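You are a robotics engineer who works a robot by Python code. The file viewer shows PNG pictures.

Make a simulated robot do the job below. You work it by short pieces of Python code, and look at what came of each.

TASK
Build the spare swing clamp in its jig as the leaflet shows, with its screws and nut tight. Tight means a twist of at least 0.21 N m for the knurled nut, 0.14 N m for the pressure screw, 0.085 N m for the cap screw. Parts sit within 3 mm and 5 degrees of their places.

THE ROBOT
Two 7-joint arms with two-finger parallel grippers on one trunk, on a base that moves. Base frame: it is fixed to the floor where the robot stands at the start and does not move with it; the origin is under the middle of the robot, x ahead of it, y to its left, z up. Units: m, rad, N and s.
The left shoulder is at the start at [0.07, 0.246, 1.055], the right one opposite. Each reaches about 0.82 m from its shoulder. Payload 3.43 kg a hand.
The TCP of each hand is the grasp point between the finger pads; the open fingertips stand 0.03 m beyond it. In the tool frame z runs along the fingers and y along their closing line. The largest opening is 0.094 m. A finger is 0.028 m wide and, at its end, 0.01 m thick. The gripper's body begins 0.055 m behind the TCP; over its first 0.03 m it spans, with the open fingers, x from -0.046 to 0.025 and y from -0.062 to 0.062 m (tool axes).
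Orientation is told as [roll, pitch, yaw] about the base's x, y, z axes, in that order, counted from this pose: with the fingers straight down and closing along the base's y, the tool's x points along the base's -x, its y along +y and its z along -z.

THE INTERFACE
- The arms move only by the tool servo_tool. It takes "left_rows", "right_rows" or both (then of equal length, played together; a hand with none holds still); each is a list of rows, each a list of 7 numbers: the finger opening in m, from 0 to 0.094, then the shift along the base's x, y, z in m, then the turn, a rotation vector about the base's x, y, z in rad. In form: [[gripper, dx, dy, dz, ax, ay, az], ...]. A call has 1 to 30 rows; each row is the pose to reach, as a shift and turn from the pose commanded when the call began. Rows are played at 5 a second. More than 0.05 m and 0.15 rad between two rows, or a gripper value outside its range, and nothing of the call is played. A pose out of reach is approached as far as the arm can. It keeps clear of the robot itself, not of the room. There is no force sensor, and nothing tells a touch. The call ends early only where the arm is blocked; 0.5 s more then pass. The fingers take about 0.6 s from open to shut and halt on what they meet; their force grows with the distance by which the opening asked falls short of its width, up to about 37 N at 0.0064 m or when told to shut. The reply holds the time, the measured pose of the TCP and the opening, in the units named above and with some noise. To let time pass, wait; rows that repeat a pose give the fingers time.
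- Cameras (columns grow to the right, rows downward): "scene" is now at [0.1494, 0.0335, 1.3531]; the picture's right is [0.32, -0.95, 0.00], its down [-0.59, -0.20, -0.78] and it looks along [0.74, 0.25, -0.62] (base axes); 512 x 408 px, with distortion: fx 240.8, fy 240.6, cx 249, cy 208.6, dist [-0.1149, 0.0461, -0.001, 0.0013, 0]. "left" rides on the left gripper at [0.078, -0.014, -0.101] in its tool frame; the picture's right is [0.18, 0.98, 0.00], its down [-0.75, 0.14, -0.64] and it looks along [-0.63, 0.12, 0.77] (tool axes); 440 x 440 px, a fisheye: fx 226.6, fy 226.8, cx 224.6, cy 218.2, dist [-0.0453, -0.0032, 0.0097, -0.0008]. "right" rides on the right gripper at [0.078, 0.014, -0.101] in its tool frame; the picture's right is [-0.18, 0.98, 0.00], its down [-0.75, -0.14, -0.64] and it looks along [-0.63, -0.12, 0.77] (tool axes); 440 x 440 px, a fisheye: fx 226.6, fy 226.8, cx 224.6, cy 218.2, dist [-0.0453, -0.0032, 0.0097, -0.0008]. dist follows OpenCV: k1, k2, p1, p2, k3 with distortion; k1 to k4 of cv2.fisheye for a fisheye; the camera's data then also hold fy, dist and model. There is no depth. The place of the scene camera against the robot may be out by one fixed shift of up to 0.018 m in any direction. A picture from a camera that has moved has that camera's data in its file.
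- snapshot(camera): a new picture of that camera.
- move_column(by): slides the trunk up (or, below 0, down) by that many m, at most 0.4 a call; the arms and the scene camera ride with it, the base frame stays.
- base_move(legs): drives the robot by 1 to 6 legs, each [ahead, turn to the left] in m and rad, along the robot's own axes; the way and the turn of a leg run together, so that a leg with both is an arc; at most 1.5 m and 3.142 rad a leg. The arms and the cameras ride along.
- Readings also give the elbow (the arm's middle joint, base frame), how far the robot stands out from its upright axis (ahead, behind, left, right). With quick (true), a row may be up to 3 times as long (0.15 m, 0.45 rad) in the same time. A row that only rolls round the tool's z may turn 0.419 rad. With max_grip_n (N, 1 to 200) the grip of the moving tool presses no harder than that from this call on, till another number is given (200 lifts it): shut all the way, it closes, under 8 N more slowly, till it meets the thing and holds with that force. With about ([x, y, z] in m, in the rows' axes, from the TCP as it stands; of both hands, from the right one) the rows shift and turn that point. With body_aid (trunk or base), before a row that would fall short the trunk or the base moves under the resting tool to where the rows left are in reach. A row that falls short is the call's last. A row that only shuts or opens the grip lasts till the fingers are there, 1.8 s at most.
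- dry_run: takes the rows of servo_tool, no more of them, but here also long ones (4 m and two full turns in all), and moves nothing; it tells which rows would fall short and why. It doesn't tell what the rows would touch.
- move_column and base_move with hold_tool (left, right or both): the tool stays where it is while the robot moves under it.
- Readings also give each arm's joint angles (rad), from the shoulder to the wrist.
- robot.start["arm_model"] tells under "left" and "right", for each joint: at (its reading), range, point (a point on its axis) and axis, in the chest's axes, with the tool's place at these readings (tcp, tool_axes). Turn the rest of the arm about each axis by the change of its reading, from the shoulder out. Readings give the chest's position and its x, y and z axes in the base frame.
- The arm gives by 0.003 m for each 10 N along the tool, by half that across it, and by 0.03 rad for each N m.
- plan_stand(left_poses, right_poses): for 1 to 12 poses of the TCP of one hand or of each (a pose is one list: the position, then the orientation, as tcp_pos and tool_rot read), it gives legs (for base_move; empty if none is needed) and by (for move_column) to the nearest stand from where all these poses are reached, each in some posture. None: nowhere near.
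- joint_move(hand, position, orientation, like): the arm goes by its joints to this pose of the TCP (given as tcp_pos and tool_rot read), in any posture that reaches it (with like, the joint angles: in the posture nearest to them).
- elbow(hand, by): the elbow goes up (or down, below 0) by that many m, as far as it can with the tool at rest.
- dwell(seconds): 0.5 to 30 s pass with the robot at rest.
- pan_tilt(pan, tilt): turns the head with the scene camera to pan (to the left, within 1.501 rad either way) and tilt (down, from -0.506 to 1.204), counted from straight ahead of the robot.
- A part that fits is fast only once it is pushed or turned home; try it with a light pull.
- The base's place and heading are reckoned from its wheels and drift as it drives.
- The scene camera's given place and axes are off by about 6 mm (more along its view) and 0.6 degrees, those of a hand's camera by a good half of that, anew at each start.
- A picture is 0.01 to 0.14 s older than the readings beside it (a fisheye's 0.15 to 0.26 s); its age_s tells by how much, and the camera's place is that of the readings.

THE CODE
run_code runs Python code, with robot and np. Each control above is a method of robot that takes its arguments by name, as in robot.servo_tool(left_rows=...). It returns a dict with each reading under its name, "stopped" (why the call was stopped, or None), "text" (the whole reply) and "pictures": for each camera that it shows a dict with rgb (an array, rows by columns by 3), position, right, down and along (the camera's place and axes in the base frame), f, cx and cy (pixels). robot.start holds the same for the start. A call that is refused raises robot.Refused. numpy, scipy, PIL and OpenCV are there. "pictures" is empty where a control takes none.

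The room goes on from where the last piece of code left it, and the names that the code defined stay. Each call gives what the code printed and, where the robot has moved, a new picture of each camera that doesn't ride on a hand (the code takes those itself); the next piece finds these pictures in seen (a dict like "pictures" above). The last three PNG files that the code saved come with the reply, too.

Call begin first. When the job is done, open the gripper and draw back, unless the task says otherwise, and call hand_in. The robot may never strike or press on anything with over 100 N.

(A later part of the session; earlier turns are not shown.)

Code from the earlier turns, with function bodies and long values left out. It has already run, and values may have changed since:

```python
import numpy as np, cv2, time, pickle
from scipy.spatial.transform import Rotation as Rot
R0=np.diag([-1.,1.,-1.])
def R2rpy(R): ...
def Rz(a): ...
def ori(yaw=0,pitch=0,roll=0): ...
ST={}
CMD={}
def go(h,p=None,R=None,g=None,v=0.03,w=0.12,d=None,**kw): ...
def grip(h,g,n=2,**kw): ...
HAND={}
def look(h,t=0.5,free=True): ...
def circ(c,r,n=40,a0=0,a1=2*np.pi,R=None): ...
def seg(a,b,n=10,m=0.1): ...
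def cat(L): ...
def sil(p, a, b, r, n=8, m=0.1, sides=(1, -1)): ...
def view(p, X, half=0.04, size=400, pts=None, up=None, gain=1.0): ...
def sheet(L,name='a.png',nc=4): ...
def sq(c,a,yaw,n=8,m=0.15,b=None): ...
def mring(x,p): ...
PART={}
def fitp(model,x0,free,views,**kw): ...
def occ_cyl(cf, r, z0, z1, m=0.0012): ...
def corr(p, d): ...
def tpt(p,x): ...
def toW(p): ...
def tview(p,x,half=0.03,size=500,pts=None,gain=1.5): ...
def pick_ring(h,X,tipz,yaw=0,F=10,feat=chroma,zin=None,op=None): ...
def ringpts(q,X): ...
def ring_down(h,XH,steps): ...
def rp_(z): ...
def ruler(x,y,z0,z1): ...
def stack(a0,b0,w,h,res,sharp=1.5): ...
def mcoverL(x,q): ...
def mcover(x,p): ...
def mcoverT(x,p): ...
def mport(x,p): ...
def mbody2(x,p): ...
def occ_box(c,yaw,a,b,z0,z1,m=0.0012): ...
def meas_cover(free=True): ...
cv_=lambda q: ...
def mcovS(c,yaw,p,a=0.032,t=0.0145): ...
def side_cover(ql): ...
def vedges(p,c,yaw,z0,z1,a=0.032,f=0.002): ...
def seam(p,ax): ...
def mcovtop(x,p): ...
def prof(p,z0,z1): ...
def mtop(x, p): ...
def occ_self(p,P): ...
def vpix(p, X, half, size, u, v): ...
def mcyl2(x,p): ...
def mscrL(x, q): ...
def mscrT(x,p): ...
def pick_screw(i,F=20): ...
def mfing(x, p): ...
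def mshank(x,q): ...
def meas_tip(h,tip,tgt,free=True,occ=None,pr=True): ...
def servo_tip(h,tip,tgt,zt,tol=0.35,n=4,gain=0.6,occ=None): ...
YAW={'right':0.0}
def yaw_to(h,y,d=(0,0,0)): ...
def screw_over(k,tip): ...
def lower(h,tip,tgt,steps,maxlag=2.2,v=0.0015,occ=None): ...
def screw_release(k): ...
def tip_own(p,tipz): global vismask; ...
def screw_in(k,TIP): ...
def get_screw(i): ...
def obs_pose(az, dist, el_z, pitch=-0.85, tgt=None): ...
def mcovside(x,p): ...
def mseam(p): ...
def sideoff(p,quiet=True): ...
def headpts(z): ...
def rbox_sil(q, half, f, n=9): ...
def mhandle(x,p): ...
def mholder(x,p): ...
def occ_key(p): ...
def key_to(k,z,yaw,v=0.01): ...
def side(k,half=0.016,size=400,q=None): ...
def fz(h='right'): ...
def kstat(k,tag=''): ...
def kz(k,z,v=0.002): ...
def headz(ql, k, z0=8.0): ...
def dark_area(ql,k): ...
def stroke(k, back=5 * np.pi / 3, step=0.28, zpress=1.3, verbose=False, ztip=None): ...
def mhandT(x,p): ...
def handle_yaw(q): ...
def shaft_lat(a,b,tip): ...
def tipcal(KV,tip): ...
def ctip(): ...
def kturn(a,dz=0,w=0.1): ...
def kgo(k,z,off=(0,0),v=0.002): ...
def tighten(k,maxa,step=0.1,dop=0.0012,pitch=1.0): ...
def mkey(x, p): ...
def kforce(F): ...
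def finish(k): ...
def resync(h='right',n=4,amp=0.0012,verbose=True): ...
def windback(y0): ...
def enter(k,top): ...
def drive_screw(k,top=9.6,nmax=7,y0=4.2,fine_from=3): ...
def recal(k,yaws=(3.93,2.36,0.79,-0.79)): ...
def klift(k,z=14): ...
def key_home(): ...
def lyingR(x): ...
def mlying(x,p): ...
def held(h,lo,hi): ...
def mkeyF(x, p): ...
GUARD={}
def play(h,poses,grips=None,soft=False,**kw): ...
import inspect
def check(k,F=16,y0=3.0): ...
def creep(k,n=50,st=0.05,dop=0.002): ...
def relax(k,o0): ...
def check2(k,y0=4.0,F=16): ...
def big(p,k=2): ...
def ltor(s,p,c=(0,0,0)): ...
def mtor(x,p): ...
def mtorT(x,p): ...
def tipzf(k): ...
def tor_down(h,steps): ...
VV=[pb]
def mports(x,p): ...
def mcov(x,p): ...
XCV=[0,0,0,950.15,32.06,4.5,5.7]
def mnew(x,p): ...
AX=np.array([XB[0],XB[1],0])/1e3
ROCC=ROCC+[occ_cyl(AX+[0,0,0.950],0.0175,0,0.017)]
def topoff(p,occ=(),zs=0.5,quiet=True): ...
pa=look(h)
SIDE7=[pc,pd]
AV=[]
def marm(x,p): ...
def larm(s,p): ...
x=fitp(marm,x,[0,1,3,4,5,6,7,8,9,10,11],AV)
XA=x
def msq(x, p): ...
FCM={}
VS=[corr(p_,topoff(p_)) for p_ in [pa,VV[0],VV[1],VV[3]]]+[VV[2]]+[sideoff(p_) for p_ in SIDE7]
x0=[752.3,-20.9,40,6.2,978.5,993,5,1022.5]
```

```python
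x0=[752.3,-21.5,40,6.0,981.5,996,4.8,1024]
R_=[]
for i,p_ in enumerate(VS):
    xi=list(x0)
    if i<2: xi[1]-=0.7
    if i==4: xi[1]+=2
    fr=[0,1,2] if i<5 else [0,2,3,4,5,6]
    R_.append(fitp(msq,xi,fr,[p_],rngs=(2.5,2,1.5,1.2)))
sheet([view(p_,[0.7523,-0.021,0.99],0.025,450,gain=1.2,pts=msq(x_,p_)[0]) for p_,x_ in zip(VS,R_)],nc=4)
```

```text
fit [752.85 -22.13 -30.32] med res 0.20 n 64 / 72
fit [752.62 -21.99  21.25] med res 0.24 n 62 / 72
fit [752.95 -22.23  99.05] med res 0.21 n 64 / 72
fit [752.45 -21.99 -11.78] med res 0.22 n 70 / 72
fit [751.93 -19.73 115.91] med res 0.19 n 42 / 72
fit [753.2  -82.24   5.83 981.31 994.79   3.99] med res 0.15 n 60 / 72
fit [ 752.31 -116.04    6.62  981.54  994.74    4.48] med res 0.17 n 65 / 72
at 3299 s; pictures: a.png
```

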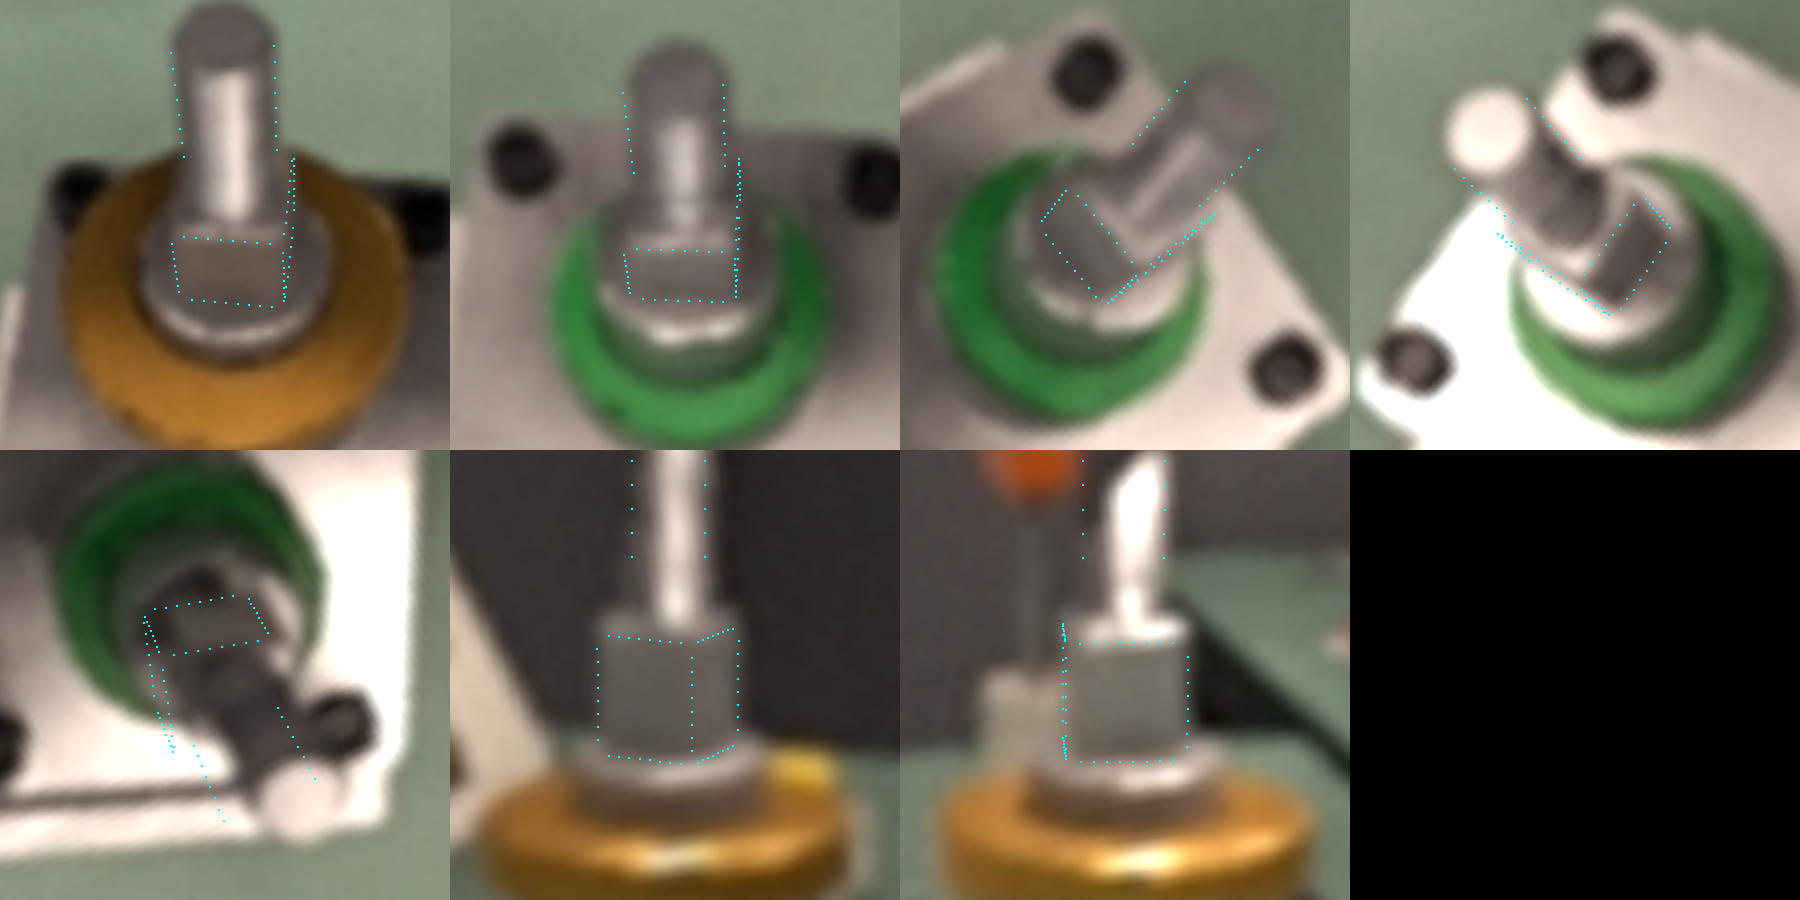

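```python
def campose(h,S,yaw,dist,el,pitch):
    R=ori(yaw,pitch);dirn=np.array([np.cos(yaw)*np.cos(el),np.sin(yaw)*np.cos(el),-np.sin(el)]);C=np.array(S)-dist*dirn
    return C-R@HAND[h][0],R
S=[0.7525,-0.021,0.99]
for yw in(-0.1,-0.8,-1.57):
    P,R=campose('left',S,yw,0.095,0.80,-0.55);print(P,P+R@[0,0,0.03],P+R@[0.025,0,-0.055],P+R@HAND['left'][0])
go('left',[0.78,0.2,1.10],ori(-0.5));CV=[]
for yw in(-1.57,-0.8,-0.1):
    P,R=campose('left',S,yw,0.095,0.80,-0.55);go('left',P+[0,0,0.05],R,w=0.14);go('left',P,R,v=0.015);CV.append(look('left'));go('left',d=[0,0,0.05])
sheet([view(p_,[0.7523,-0.021,0.99],0.04,600,gain=1.2,pts=msq([752.5,-21,0,6,981.5,995,4.8,1024],p_)[0]) for p_ in CV],nc=4)
```

```text
[ 0.8116 -0.013   1.0135] [ 0.8272 -0.0145  0.9879] [ 0.7618 -0.008   1.0473] [ 0.6866 -0.0144  1.0581]
[ 0.8029 -0.0529  1.0135] [ 0.8138 -0.0642  0.9879] [ 0.768  -0.017   1.0473] [0.7064 0.0265 1.0581]
[ 0.7664 -0.079   1.0135] [ 0.7664 -0.0947  0.9879] [ 0.7664 -0.0289  1.0473] [0.7524 0.0452 1.0581]
at 3317 s; pictures: scene, a.png
```

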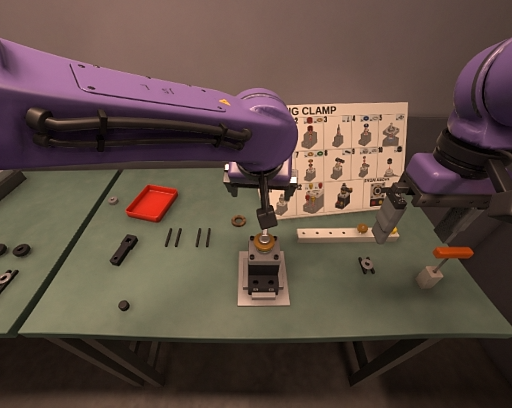

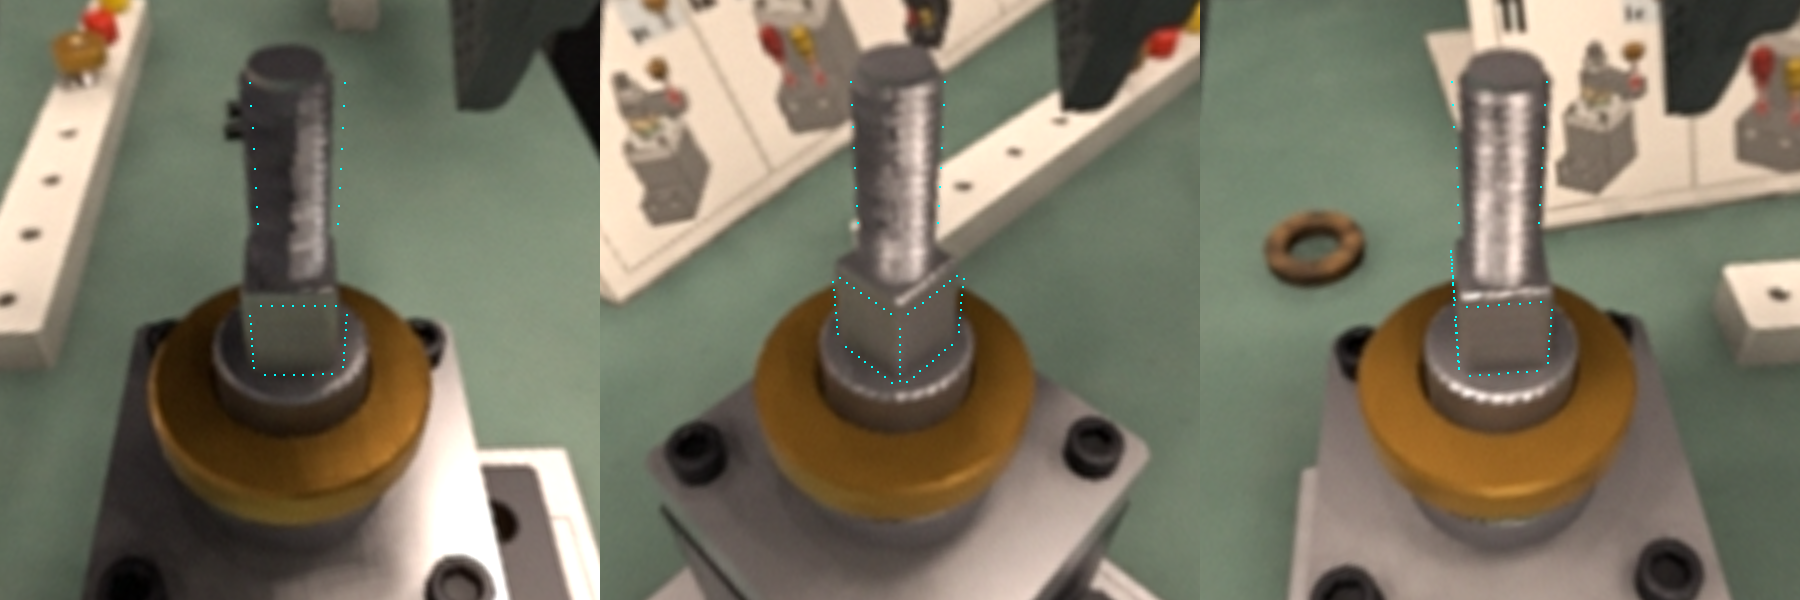

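```python
go('left',[0.78,0.1,1.11],ori(-0.5),w=0.14)
def msq2(x,p):
    c=np.array([x[0],x[1],0])/1e3
    P,T=msq(x[:8],p);L=[(P,T),circ(c+[0,0,x[7]/1e3],x[8]/1e3,20),sil(p,c+[0,0,0.976],c+[0,0,0.980],0.011,5)]
    return cat(L)
x=fitp(msq2,[753,-21.3,10,6,981.5,996.5,4.8,1024.5,4.3],[0,1,2,3,4,5,6,7,8],CV,rngs=(4,3,2,1.5));XS=x
R_=[fitp(msq2,x,[0,1,2],[p_]) for p_ in CV]
C_=[fitp(mcov,XCV,[0,1,2],[p_]) for p_ in CV]
sheet([view(p_,[0.7523,-0.021,0.995],0.035,600,gain=1.2,pts=msq2(x_,p_)[0]) for p_,x_ in zip(CV,R_)],nc=4)
```

```text
fit [ 753.51  -21.5   -28.81    5.85  980.52  996.62    4.85 1023.41    3.84] med res 0.29 n 257 / 282
fit [753.65 -21.79  13.67] med res 0.20 n 72 / 78
fit [753.39 -21.52 -32.78] med res 0.21 n 90 / 102
fit [753.39 -21.3  -15.99] med res 0.28 n 85 / 102
fit [0.72 0.27 3.81] med res 0.18 n 89 / 120
fit [0.55 0.56 1.11] med res 0.42 n 85 / 120
fit [0.02 0.75 2.13] med res 0.31 n 68 / 120
at 3319 s; pictures: scene, a.png
```

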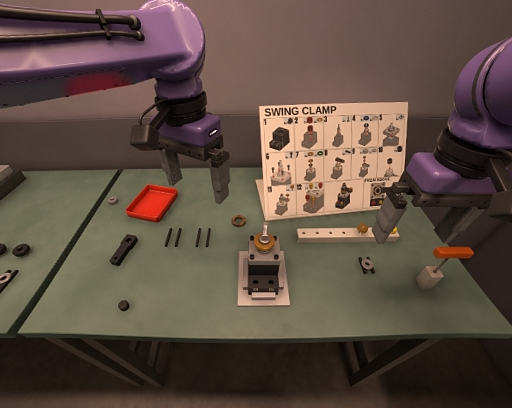

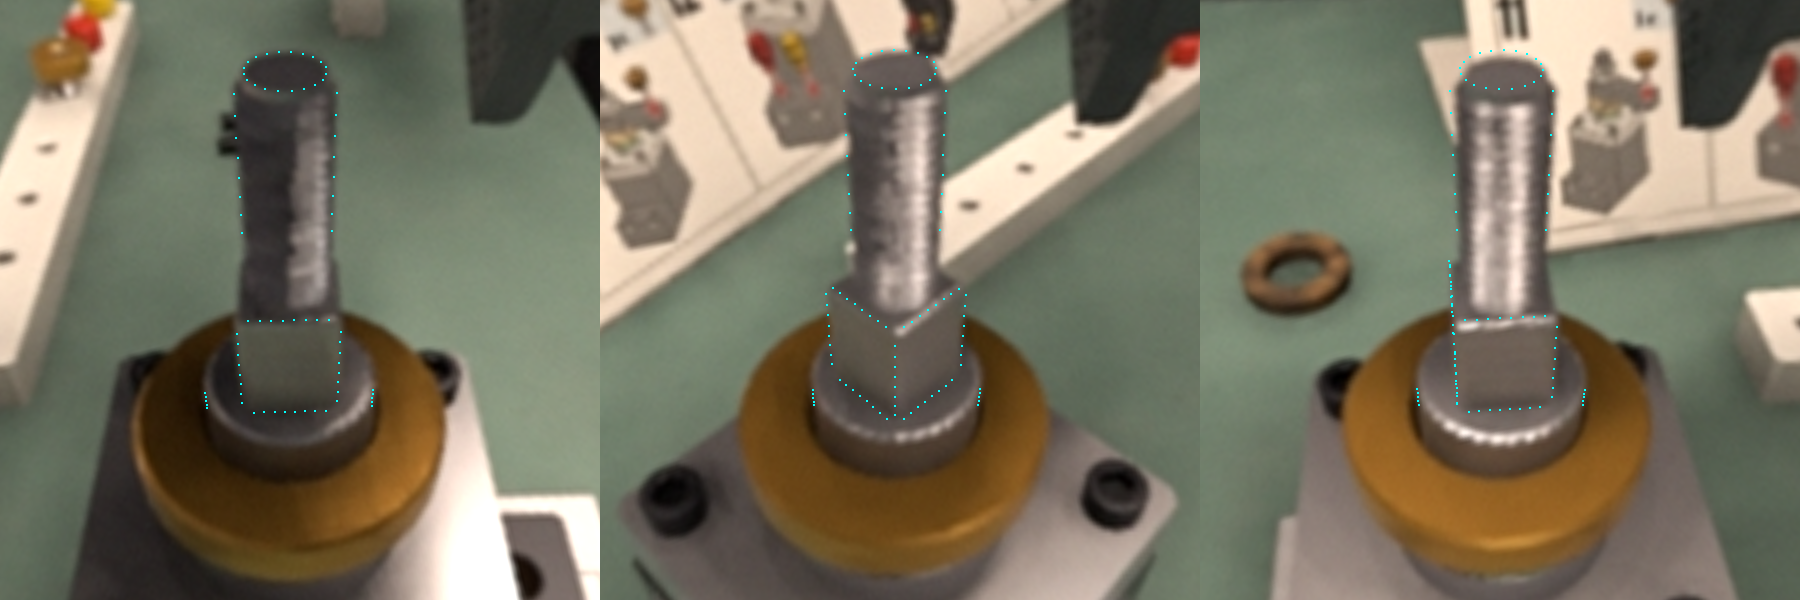

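```python
h='left';SA=XA[4:].copy()
def marmT(x,p,p0=None):
    p0=p0 or p;c=tpt(p0,x);R=p0['fR']@Rot.from_rotvec(np.array(x[3:6])/1e3).as_matrix()@R0
    P,T=larm(SA,{'position':(np.array(p['position'])-c)@R});return P@R.T+c,T@R.T
c=XA[:2]/1e3;ya=XA[3]/1e3-2*np.pi
go(h,[0.80,0.28,1.05],ori(-1.6),w=0.14);go(h,[c[0],c[1],0.98],ori(ya),g=0.05,w=0.14);YAW['left']=ya
go(h,[c[0],c[1],0.93],v=0.015);p=look(h);x=fitp(marm,XA,[0,1,3],[p])
go(h,[c[0],c[1],0.897],v=0.008,g=0.044);p=look(h);x=fitp(marm,XA,[0,1,3],[p]);print(p['fp']*1e3,R2rpy(p['fR']),ST['left_joints'] if 'left_joints' in ST else '')
sheet([tview(p,[0,0,25],0.05,600,gain=2,pts=marm(x,p)[0])])
```

```text
fit [ 831.06  322.61 2925.61] med res 0.23 n 101 / 105
fit [ 830.03  322.4  2919.43] med res 0.22 n 67 / 105
[829.7174 322.7245 896.3217] [-0.0004  0.0008  2.9269]
at 3328 s; pictures: scene, a.png
```

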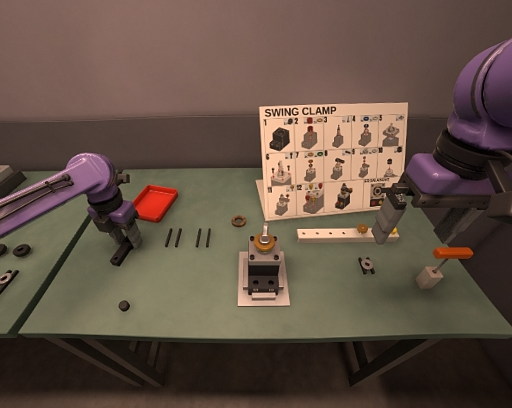

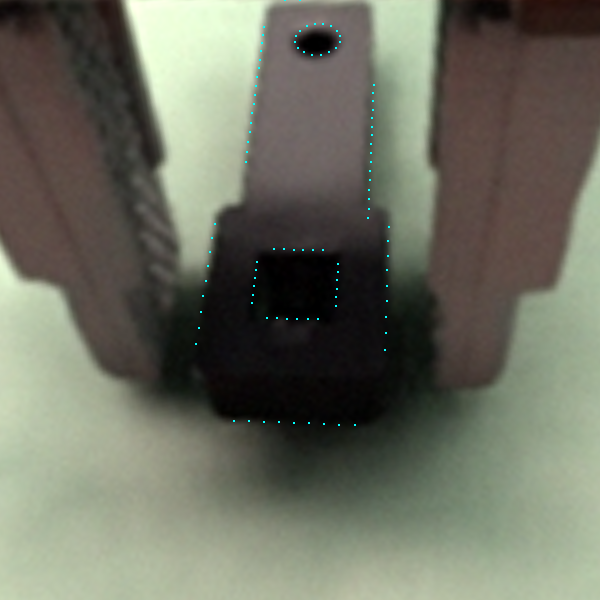

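```python
go(h,d=[0.0002,-0.0002,-0.0035],v=0.002,g=0.038)
grip(h,0.0,n=6,max_grip_n=15);grip(h,0.0,n=2,max_grip_n=200);p=look(h,free=False);print('closed',p['open'],p['fp']*1e3)
xa=fitp(marmT,[0,0,p['fp'][2]*1e3-861,0,0,0],[0,1,5],[p])
go(h,d=[0,0,0.015],v=0.005);go(h,d=[0,0,0.06]);p2=look(h);xb=fitp(marmT,xa,[0,1,5],[p2]);xc=fitp(marmT,xa,[0,1,2,4,5],[p2]);print('open',p2['open'],xa)
sheet([tview(q,[0,0,22],0.045,600,gain=2.5,pts=marmT(x,q)[0]) for q,x in((p,xa),(p2,xb))])
```

```text
closed 0.0293 [829.9152 322.8531 893.3853]
fit [ -0.08  -0.57 -23.51] med res 0.23 n 47 / 105
fit [ -0.04  -0.39 -12.66] med res 0.32 n 53 / 105
fit [ -2.49   0.26  35.62 -44.2   -3.36] med res 0.17 n 51 / 105
open 0.0293 [ -0.075   -0.5698  32.3853   0.       0.     -23.5098]
at 3335 s; pictures: scene, a.png
```

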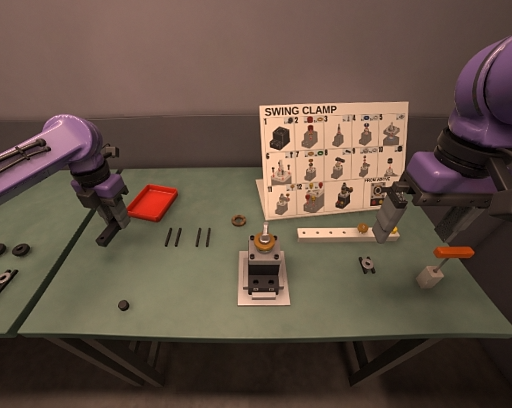

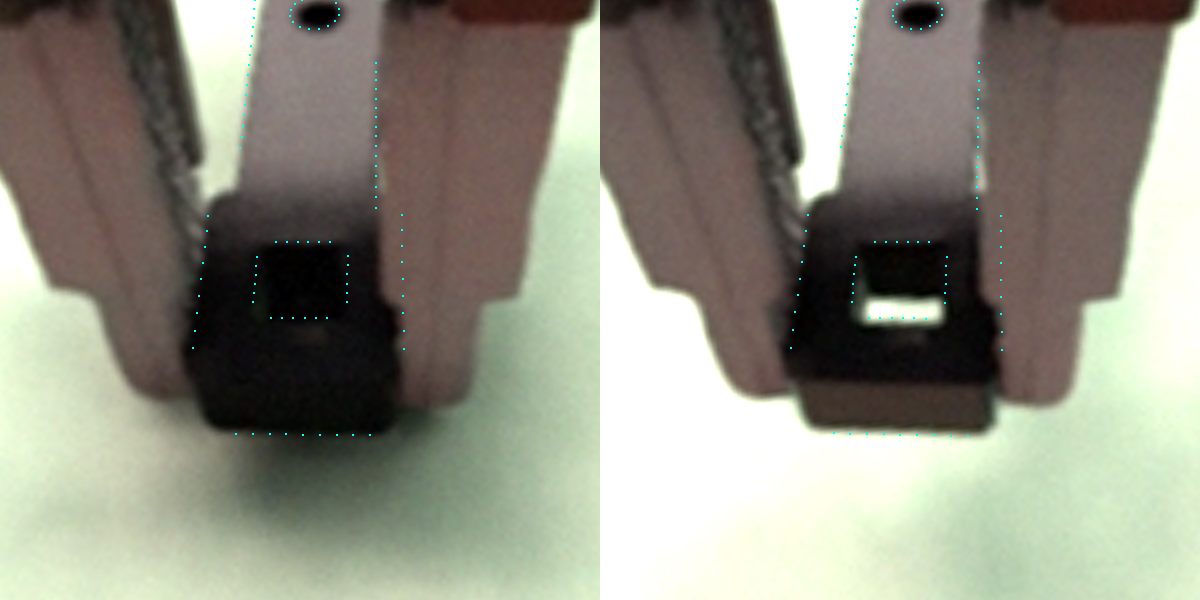

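```python
GUARD['left']=(0.028,0.031);XH=np.array([0.1,0.0,32.4,0,0,0]);SQ=np.array([752.7,-21.4]);YA=-np.pi/2-0.010
ROCC=ROCC+[occ_cyl(AX+[0,0,0.967],0.021,0,0.007)]
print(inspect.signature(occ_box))
go(h,[CMD[h][0][0],CMD[h][0][1],1.09]);go(h,[0.77,0.15,1.09],ori(YA),w=0.14);YAW['left']=YA
go(h,[SQ[0]/1e3,SQ[1]/1e3,1.09]);go(h,[SQ[0]/1e3,SQ[1]/1e3,1.062],v=0.01)
def armocc(p,x):
    return [occ_cyl(tpt(p,np.array(x[:3])+[-s,0,0]),r,0,0.016) for s,r in((-4,0.020),(6,0.020),(25,0.014),(40,0.014),(58,0.015))]
def armmeas(free=True):
    p=look(h,free=free);d=topoff(p,armocc(p,XH));q=corr(p,d);e=tpt(q,XH)*1e3-np.r_[SQ,980.5]
    print('d',np.round(d,2),'err',np.round(e,2),'raw',np.round(tpt(p,XH)*1e3-np.r_[SQ,980.5],2),'lag',np.round((fz(h)-CMD[h][0])*1e3,1),'rpy',np.round((np.array(R2rpy(p['fR']))-[0,0,YA])*1e3));return p,q,e
p,q,e=armmeas();XS0=np.r_[SQ,-10,6,980.5,996.5,4.85,1023.4,3.9];FCM.clear()
sheet([view(q,[0.7525,-0.021,1.0],0.05,700,gain=1.5,pts=[((0,255,255),np.r_[msq2(XS0,q)[0],mnew(0,q)[0]]),((255,255,0),marmT(XH,q)[0])]),view(q,[0.735,-0.021,0.95],0.08,700,gain=1.5,pts=mnew(0,q)[0])])
```

```text
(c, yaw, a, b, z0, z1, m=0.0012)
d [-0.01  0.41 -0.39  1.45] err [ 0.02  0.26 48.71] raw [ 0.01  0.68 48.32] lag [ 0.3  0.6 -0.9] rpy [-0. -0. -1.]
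at 3343 s; pictures: scene, a.png
```

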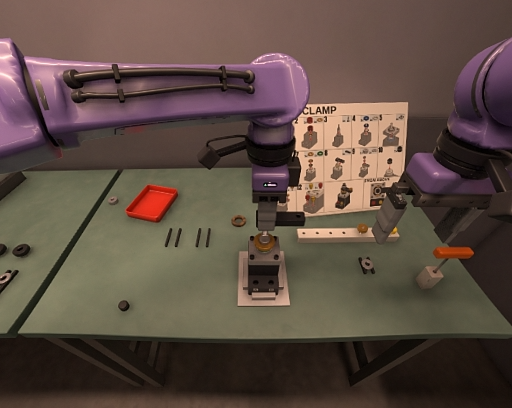

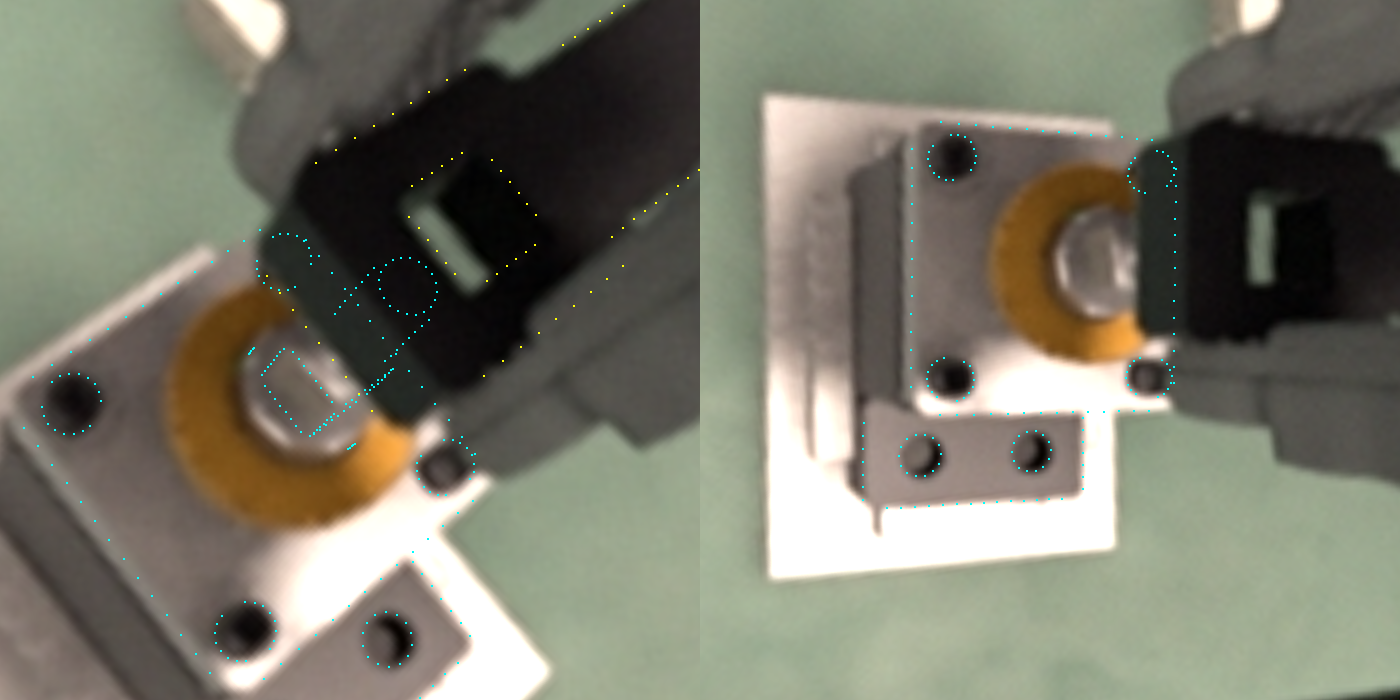

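```python
SQ=np.array([753.0,-21.4]);ims=[]
go(h,d=[0.0003,-0.0002,0],v=0.002)
for dz in(-5,-4,-11,-10):
    go(h,d=[0,0,dz/1e3],v=0.004);p,q,e=armmeas(False);ims.append(tview(q,[0,0,25],0.03,450,gain=2,pts=marmT(XH,q)[0]))
    if (fz(h)-CMD[h][0])[2]>0.002: break
sheet(ims)
```

```text
d [ 0.07  0.02 -0.25 -1.94] err [ 0.57  0.15 43.58] raw [ 0.64  0.16 43.33] lag [ 0.8  0.3 -0.5] rpy [-0. -1. -2.]
d [-0.4   0.45  0.04  0.47] err [ 0.12  0.03 40.29] raw [-0.28  0.48 40.33] lag [-0.2  0.2  0.7] rpy [-0. -1. -2.]
d [-0.25  0.43 -1.67 -0.89] err [ 0.6   0.61 28.97] raw [ 0.35  1.03 27.3 ] lag [ 0.7  0.9 -1.4] rpy [-1. -0. -2.]
d [ 0.52 -0.31 -1.03 -0.61] err [ 0.73  0.49 19.5 ] raw [ 1.25  0.19 18.47] lag [ 1.5 -0.1 -0.2] rpy [ 0. -1. -3.]
at 3349 s; pictures: scene, a.png
```

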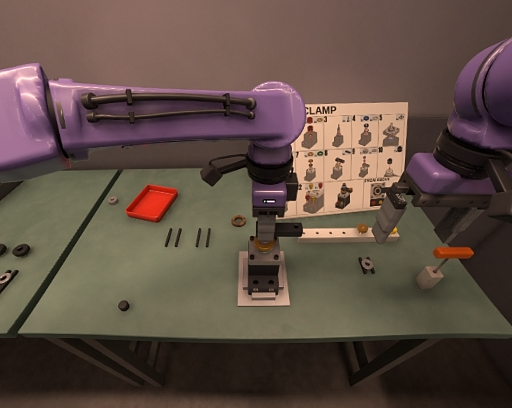

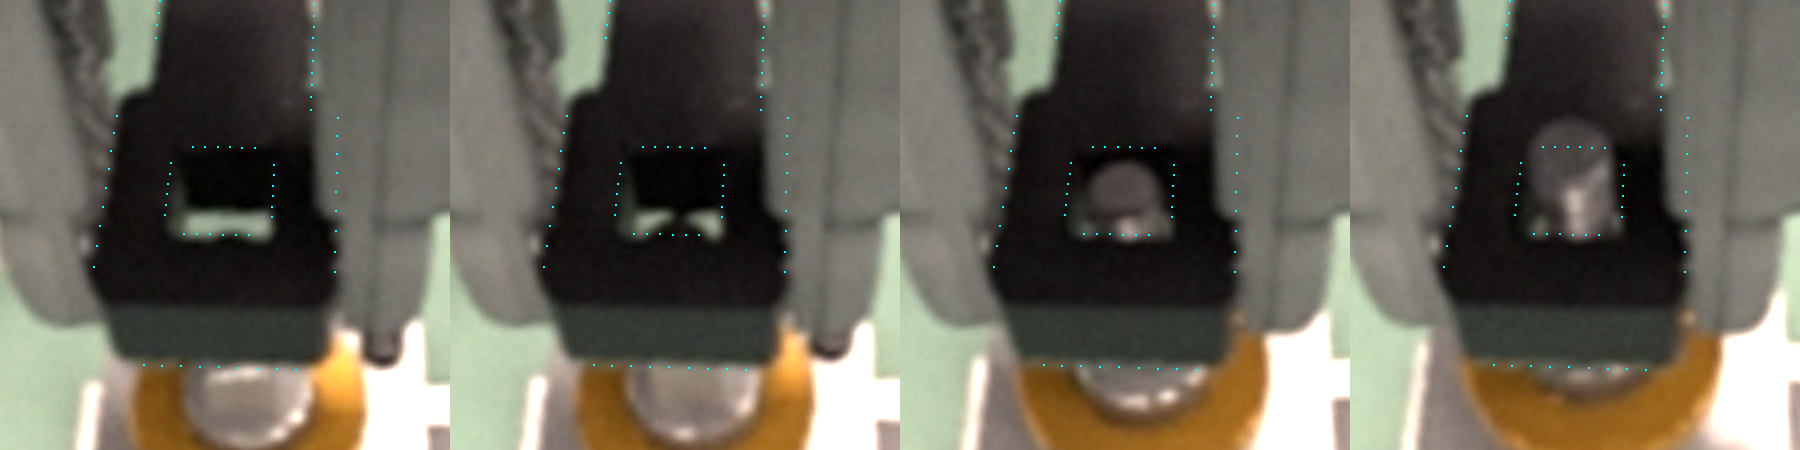

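```python
go(h,d=[-0.0004,-0.0004,0],v=0.002);ims=[]
for dz in(-2,-2,-2,-3,-4,-3):
    go(h,d=[0,0,dz/1e3],v=0.002);p,q,e=armmeas(False);ims.append(tview(q,[0,0,25],0.03,300,gain=2,pts=marmT(XH,q)[0]))
    if (fz(h)-CMD[h][0])[2]>0.002: break
sheet(ims,nc=6)
```

```text
d [-0.15 -0.21 -1.36  1.18] err [ 0.52 -0.9  17.33] raw [ 0.37 -1.12 15.98] lag [ 0.9 -0.7 -0.7] rpy [-1.  0. -2.]
d [-0.1  -0.75 -1.89  0.96] err [ 0.24 -0.24 16.14] raw [ 0.14 -0.99 14.26] lag [ 0.8 -0.7 -0.4] rpy [ 0. -0. -1.]
d [-1.17 -0.41 -0.59  1.41] err [-0.32 -0.59 13.28] raw [-1.49 -1.01 12.7 ] lag [-1.  -0.7  0.1] rpy [ 1. -0. -1.]
d [-0.57 -0.06 -0.13  1.14] err [ 0.17 -0.71 10.4 ] raw [-0.39 -0.76 10.26] lag [-0.  -0.4  0.4] rpy [-0.  0. -2.]
d [ 0.2   0.2  -0.22  1.73] err [-0.51 -0.48  5.98] raw [-0.3  -0.28  5.76] lag [0.2 0.4 0.2] rpy [ 1.  0. -2.]
d [-0.62  0.29 -0.11  4.44] err [-0.61 -0.57  2.93] raw [-1.23 -0.28  2.82] lag [-0.9  0.5  0. ] rpy [ 0. -3. -1.]
at 3358 s; pictures: scene, a.png
```

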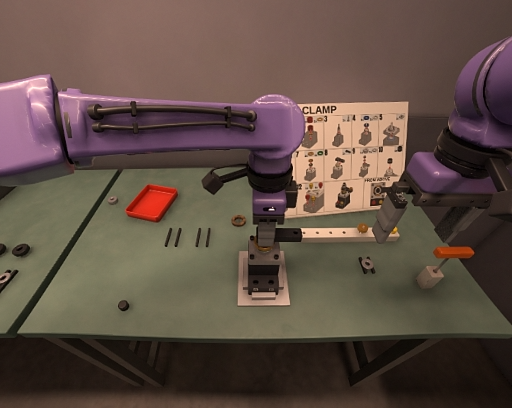

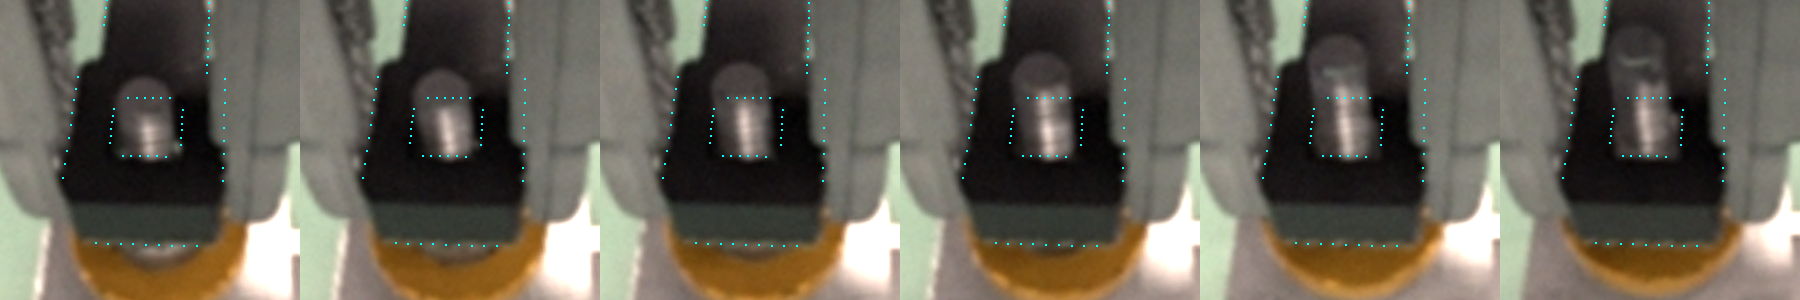

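```python
ims=[]
for dz in(-2,-1.5,-1.5,-1.5,-1.5):
    go(h,d=[0,0,dz/1e3],v=0.002);p,q,e=armmeas(False);ims.append(tview(q,[0,0,25],0.03,300,gain=2,pts=marmT(XH,q)[0]))
    if (fz(h)-CMD[h][0])[2]>0.003: break
sheet(ims,nc=6)
```

```text
d [-0.82  0.14  0.32  1.2 ] err [-0.78 -0.61  1.14] raw [-1.59 -0.46  1.46] lag [-1.3  0.1  1. ] rpy [ 1. -2. -2.]
d [-0.71  0.14  0.04  1.49] err [-0.7  -0.49  1.11] raw [-1.41 -0.36  1.15] lag [-1.1  0.1  2.1] rpy [ 1. -1. -1.]
d [-0.42  0.19 -0.4   4.86] err [-0.61 -0.33  1.1 ] raw [-1.03 -0.15  0.71] lag [-0.7  0.1  3.4] rpy [ 2.  1. -0.]
at 3361 s; pictures: scene, a.png
```

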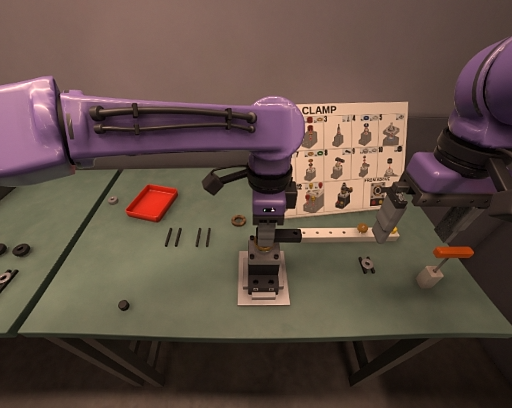

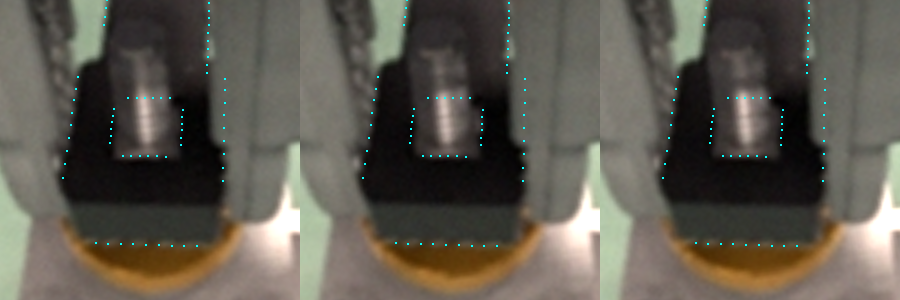

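```python
GUARD.clear();go(h,d=[-0.0005,0,0.003],v=0.002);grip(h,0.05,n=3);go(h,d=[0,0,0.03],v=0.01,g=0.07);pa=look(h);go(h,d=[0,0,0.045],g=0.094);pb=look(h)
go(h,[0.752,-0.02,1.09],ori(0),w=0.14);YAW['left']=0;pc=look(h)
XAW=[752.5,-21.5,981.5,(YA)*1e3]+list(SA)
for p_ in(pa,pb,pc): x=fitp(marm,XAW,[0,1,3],[p_])
sheet([view(p_,[0.7525,-0.04,0.99],0.06,600,gain=1.8,pts=marm(XAW,p_)[0]) for p_ in(pa,pb,pc)],nc=3)
```

```text
fit [  752.8    -21.77 -1594.44] med res 0.33 n 89 / 105
fit [  752.93   -21.13 -1594.32] med res 0.30 n 85 / 105
fit [  752.69   -21.57 -1608.88] med res 0.26 n 97 / 105
at 3370 s; pictures: scene, a.png
```

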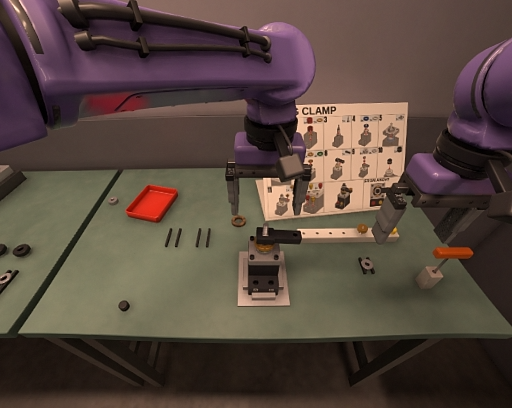

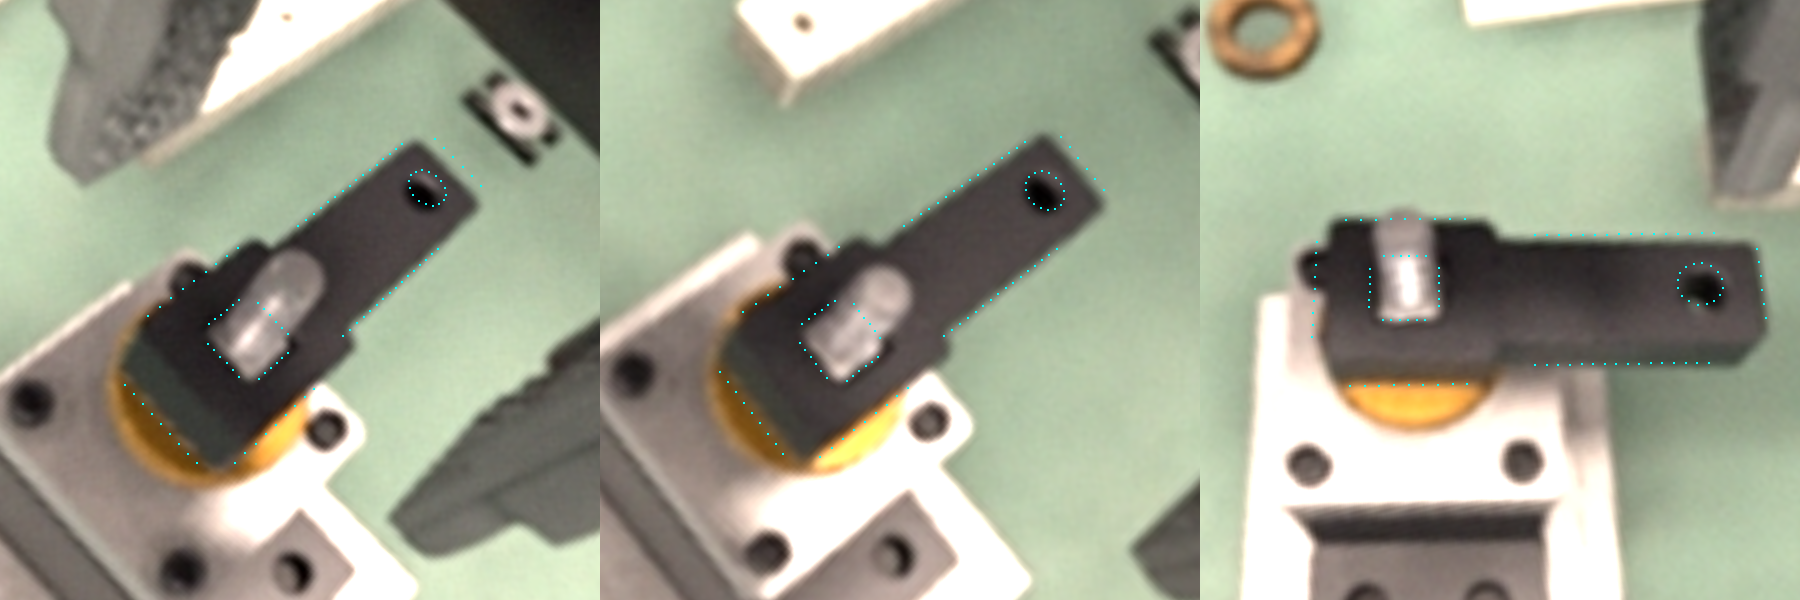

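```python
PFRONT=campose('left',[0.7525,-0.03,0.99],-0.45,0.215,0.2,-0.85);P,R=PFRONT;print(P,P+R@[0,0,0.03],P+R@HAND['left'][0])
go(h,[0.70,0.05,1.10]);go(h,P+[0,0,0.06],R,w=0.14);go(h,P,R,v=0.015);pf=look(h);go(h,d=[0,0,0.06]);go(h,[0.70,0.2,1.08],ori(0),w=0.14)
def marmW(x,p):
    c=np.array(x[:3])/1e3;R=Rz(x[3]/1e3)@Rot.from_rotvec([x[5]/1e3,x[4]/1e3,0]).as_matrix();P,T=larm(SA,{'position':(np.array(p['position'])-c)@R});return P@R.T+c,T@R.T
x=fitp(marmW,[752.7,-21.5,982,-1600,50,0],[0,1,2,3,4],[pa,pb,pc,pf]);XAW=x
h='right';WV=[]
go(h,[0.765,-0.27,1.06],ori(0),g=0.055);go(h,[0.765,-0.27,0.95]);WV.append(look(h));go(h,[0.765,-0.27,0.945],ori(0.9));WV.append(look(h));YAW['right']=0.9
sheet([view(pf,[0.7525,-0.04,0.985],0.06,600,gain=1.8,pts=marmW(x,pf)[0])]+[view(p_,[0.7645,-0.2697,0.869],0.03,600,gain=1.2,pts=mring(PART['washer'],p_)[0]) for p_ in WV],nc=3)
```

```text
[0.6875 0.0168 1.0267] [0.7078 0.007  1.0069] [0.5628 0.0617 1.0327]
fit [  752.62   -22.06   981.99 -1579.85    69.59] med res 0.29 n 363 / 420
at 3385 s; pictures: scene, a.png
```

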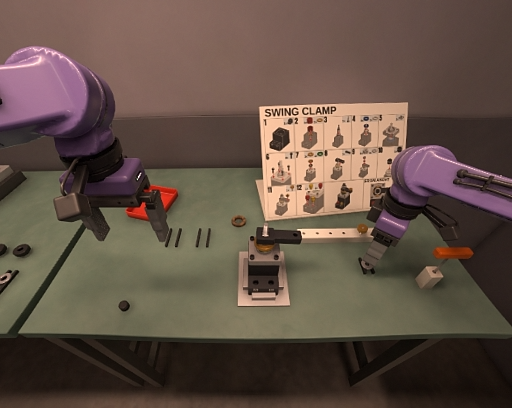

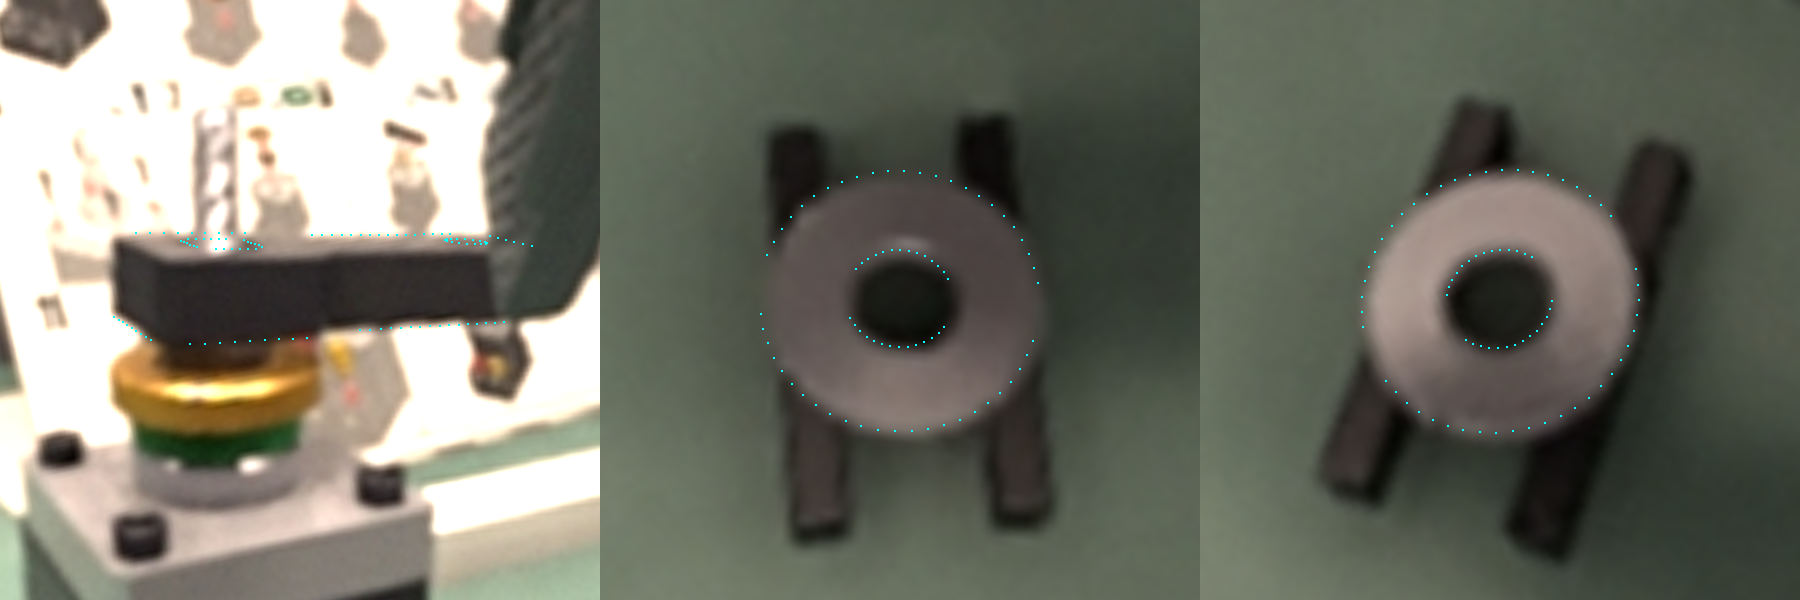

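```python
def mrails(x,p):
    c=np.array([x[0],x[1],0])/1e3;R=Rz(x[2]/1e3);zt,L,yo,yi=np.array(x[3:7])/1e3;C=(np.array(p['position'])-c)@R;out=[]
    for s in(1,-1):
        for y,sg in((s*yo,s),(s*yi,-s)):
            z=0.861 if (C[1]-y)*sg>0 else zt
            for a,b in((-L,-0.012),(0.012,L)): out.append(seg(c+R@[a,y,z],c+R@[b,y,z],6,0.15))
        for e in(1,-1):
            z=0.861 if (C[0]-e*L)*e>0 else zt;out.append(seg(c+R@[e*L,s*yi,z],c+R@[e*L,s*yo,z],3,0.25))
    return cat(out)
xr=fitp(mrails,[764,-270,80,867,20,12.5,7.5],[0,1,2,3,4,5,6],WV)
xw=fitp(mring,[764.2,-270.1,869.6,867.6,14,5.3],[0,1,2,4,5],WV)
for p_ in WV: fitp(mring,xw,[0,1],[p_]);fitp(mrails,xr,[0,1,2],[p_])
sheet([view(p_,[0.7645,-0.2697,0.869],0.03,600,gain=1.6,pts=np.r_[mring(xw,p_)[0],mrails(xr,p_)[0]]) for p_ in WV],nc=3)
```

```text
fit [ 764.   -270.2     3.68  867.45   21.7    12.82    7.08] med res 0.11 n 115 / 120
fit [ 764.02 -270.18  870.83   13.44    5.66] med res 0.18 n 148 / 152
fit [ 764.01 -270.23] med res 0.11 n 76 / 76
fit [ 763.88 -270.23    5.11] med res 0.15 n 57 / 60
fit [ 764.02 -270.09] med res 0.28 n 74 / 76
fit [ 764.07 -270.16    2.83] med res 0.10 n 58 / 60
at 3385 s; pictures: a.png
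```

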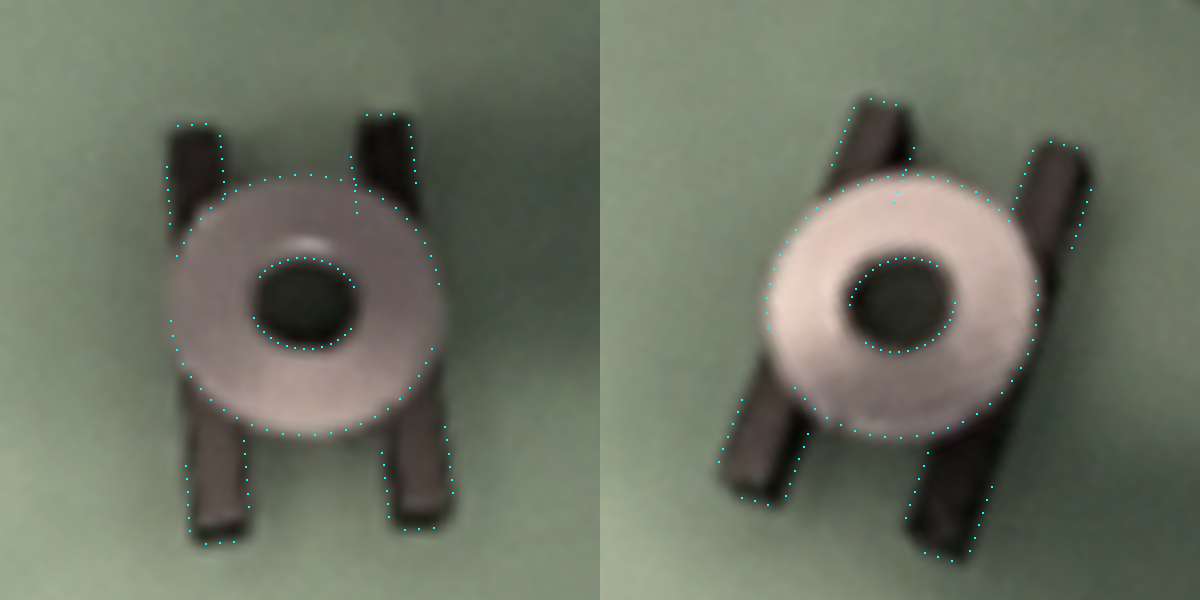

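```python
XW=np.array([764.0,-270.2,870.4,868.0,13.8,5.5])
xa,xb=pick_ring('right',XW,0.8665,0.0,F=10,feat=lambda p:p);YAW['right']=0;print(xa,xb)
```

```text
fit [ 764.44 -270.32] med res 0.21 n 76 / 76
corr [ 0.6549 -0.0758 -4.7272]
closed 0.0275 [ 764.4239 -269.3416  895.789 ]
fit [-0.11 -0.18] med res 0.16 n 61 / 76
fit [ 0.29 -0.03] med res 0.40 n 55 / 76
open 0.0275
[-0.1079 -0.181  27.789   0.      0.     13.8     5.5     2.4   ] [ 0.2862 -0.033  27.789   0.      0.     13.8     5.5     2.4   ]
at 3395 s; pictures: scene, a.png
```

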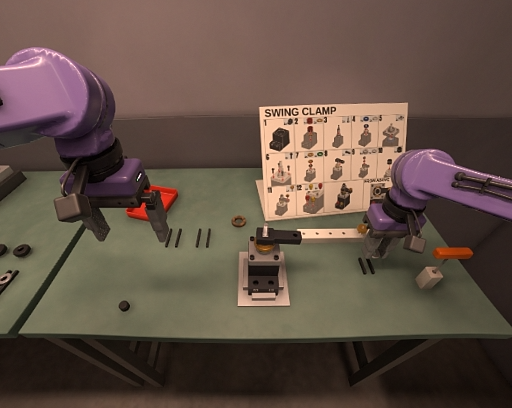

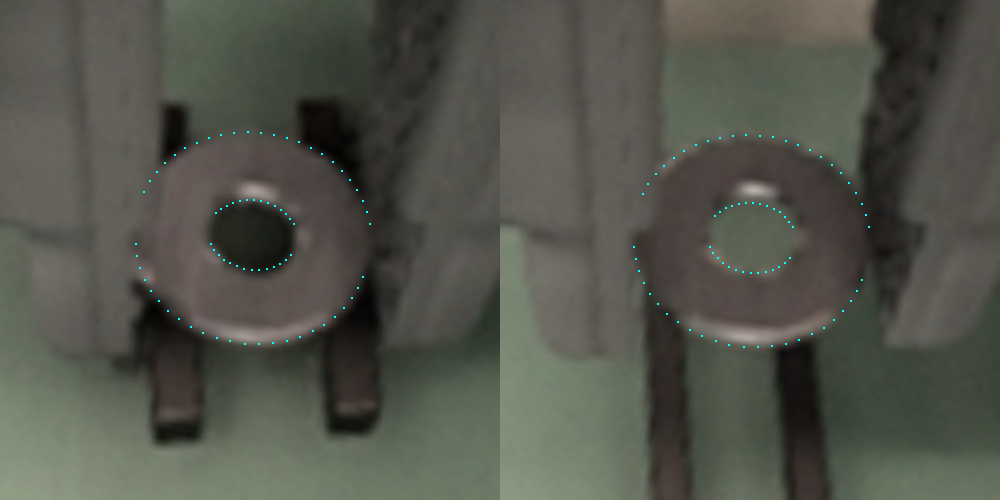

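```python
h='right';XH=xa.copy();XH[:2]=[0.1,-0.1];GUARD['right']=(0.026,0.029)
ROCC0=list(ROCC)
def arm_occ(yaw=YA): return [occ_cyl(np.array([0.7526+s/1e3*np.cos(yaw),-0.0216+s/1e3*np.sin(yaw),0.978 if s>20 else 0.981]),r,0,0.018) for s,r in((-4,0.020),(6,0.020),(25,0.014),(40,0.014),(58,0.015))]
ROCC=ROCC0+arm_occ()
def mtip(x,p):
    c=np.array([x[0],x[1],0])/1e3
    return cat([circ(c+[0,0,x[2]/1e3],0.0040,20),sil(p,c+[0,0,1.001],c+[0,0,x[2]/1e3-0.002],0.00485,10)])
go(h,[CMD[h][0][0],CMD[h][0][1],1.09]);go(h,[0.7526,-0.0215,1.09])
p=look(h);d=topoff(p,[occ_cyl(tpt(p,XH),0.014,0,0.003)]);q=corr(p,d);print(d)
xt=fitp(mtip,[752.7,-21.4,1023.4],[0,1],[q]);print(tpt(q,XH)*1e3)
sheet([view(q,[0.7525,-0.021,1.02],0.03,600,gain=1.5,pts=mtip(xt,q)[0]),view(q,[0.735,-0.021,0.95],0.08,600,gain=1.5,pts=mnew(0,q)[0])])
```

```text
[ 0.5587 -0.6548 -2.2454 -2.3232]
fit [752.92 -22.03] med res 0.28 n 38 / 40
[ 751.9674  -20.2102 1064.1243]
at 3400 s; pictures: scene, a.png
```

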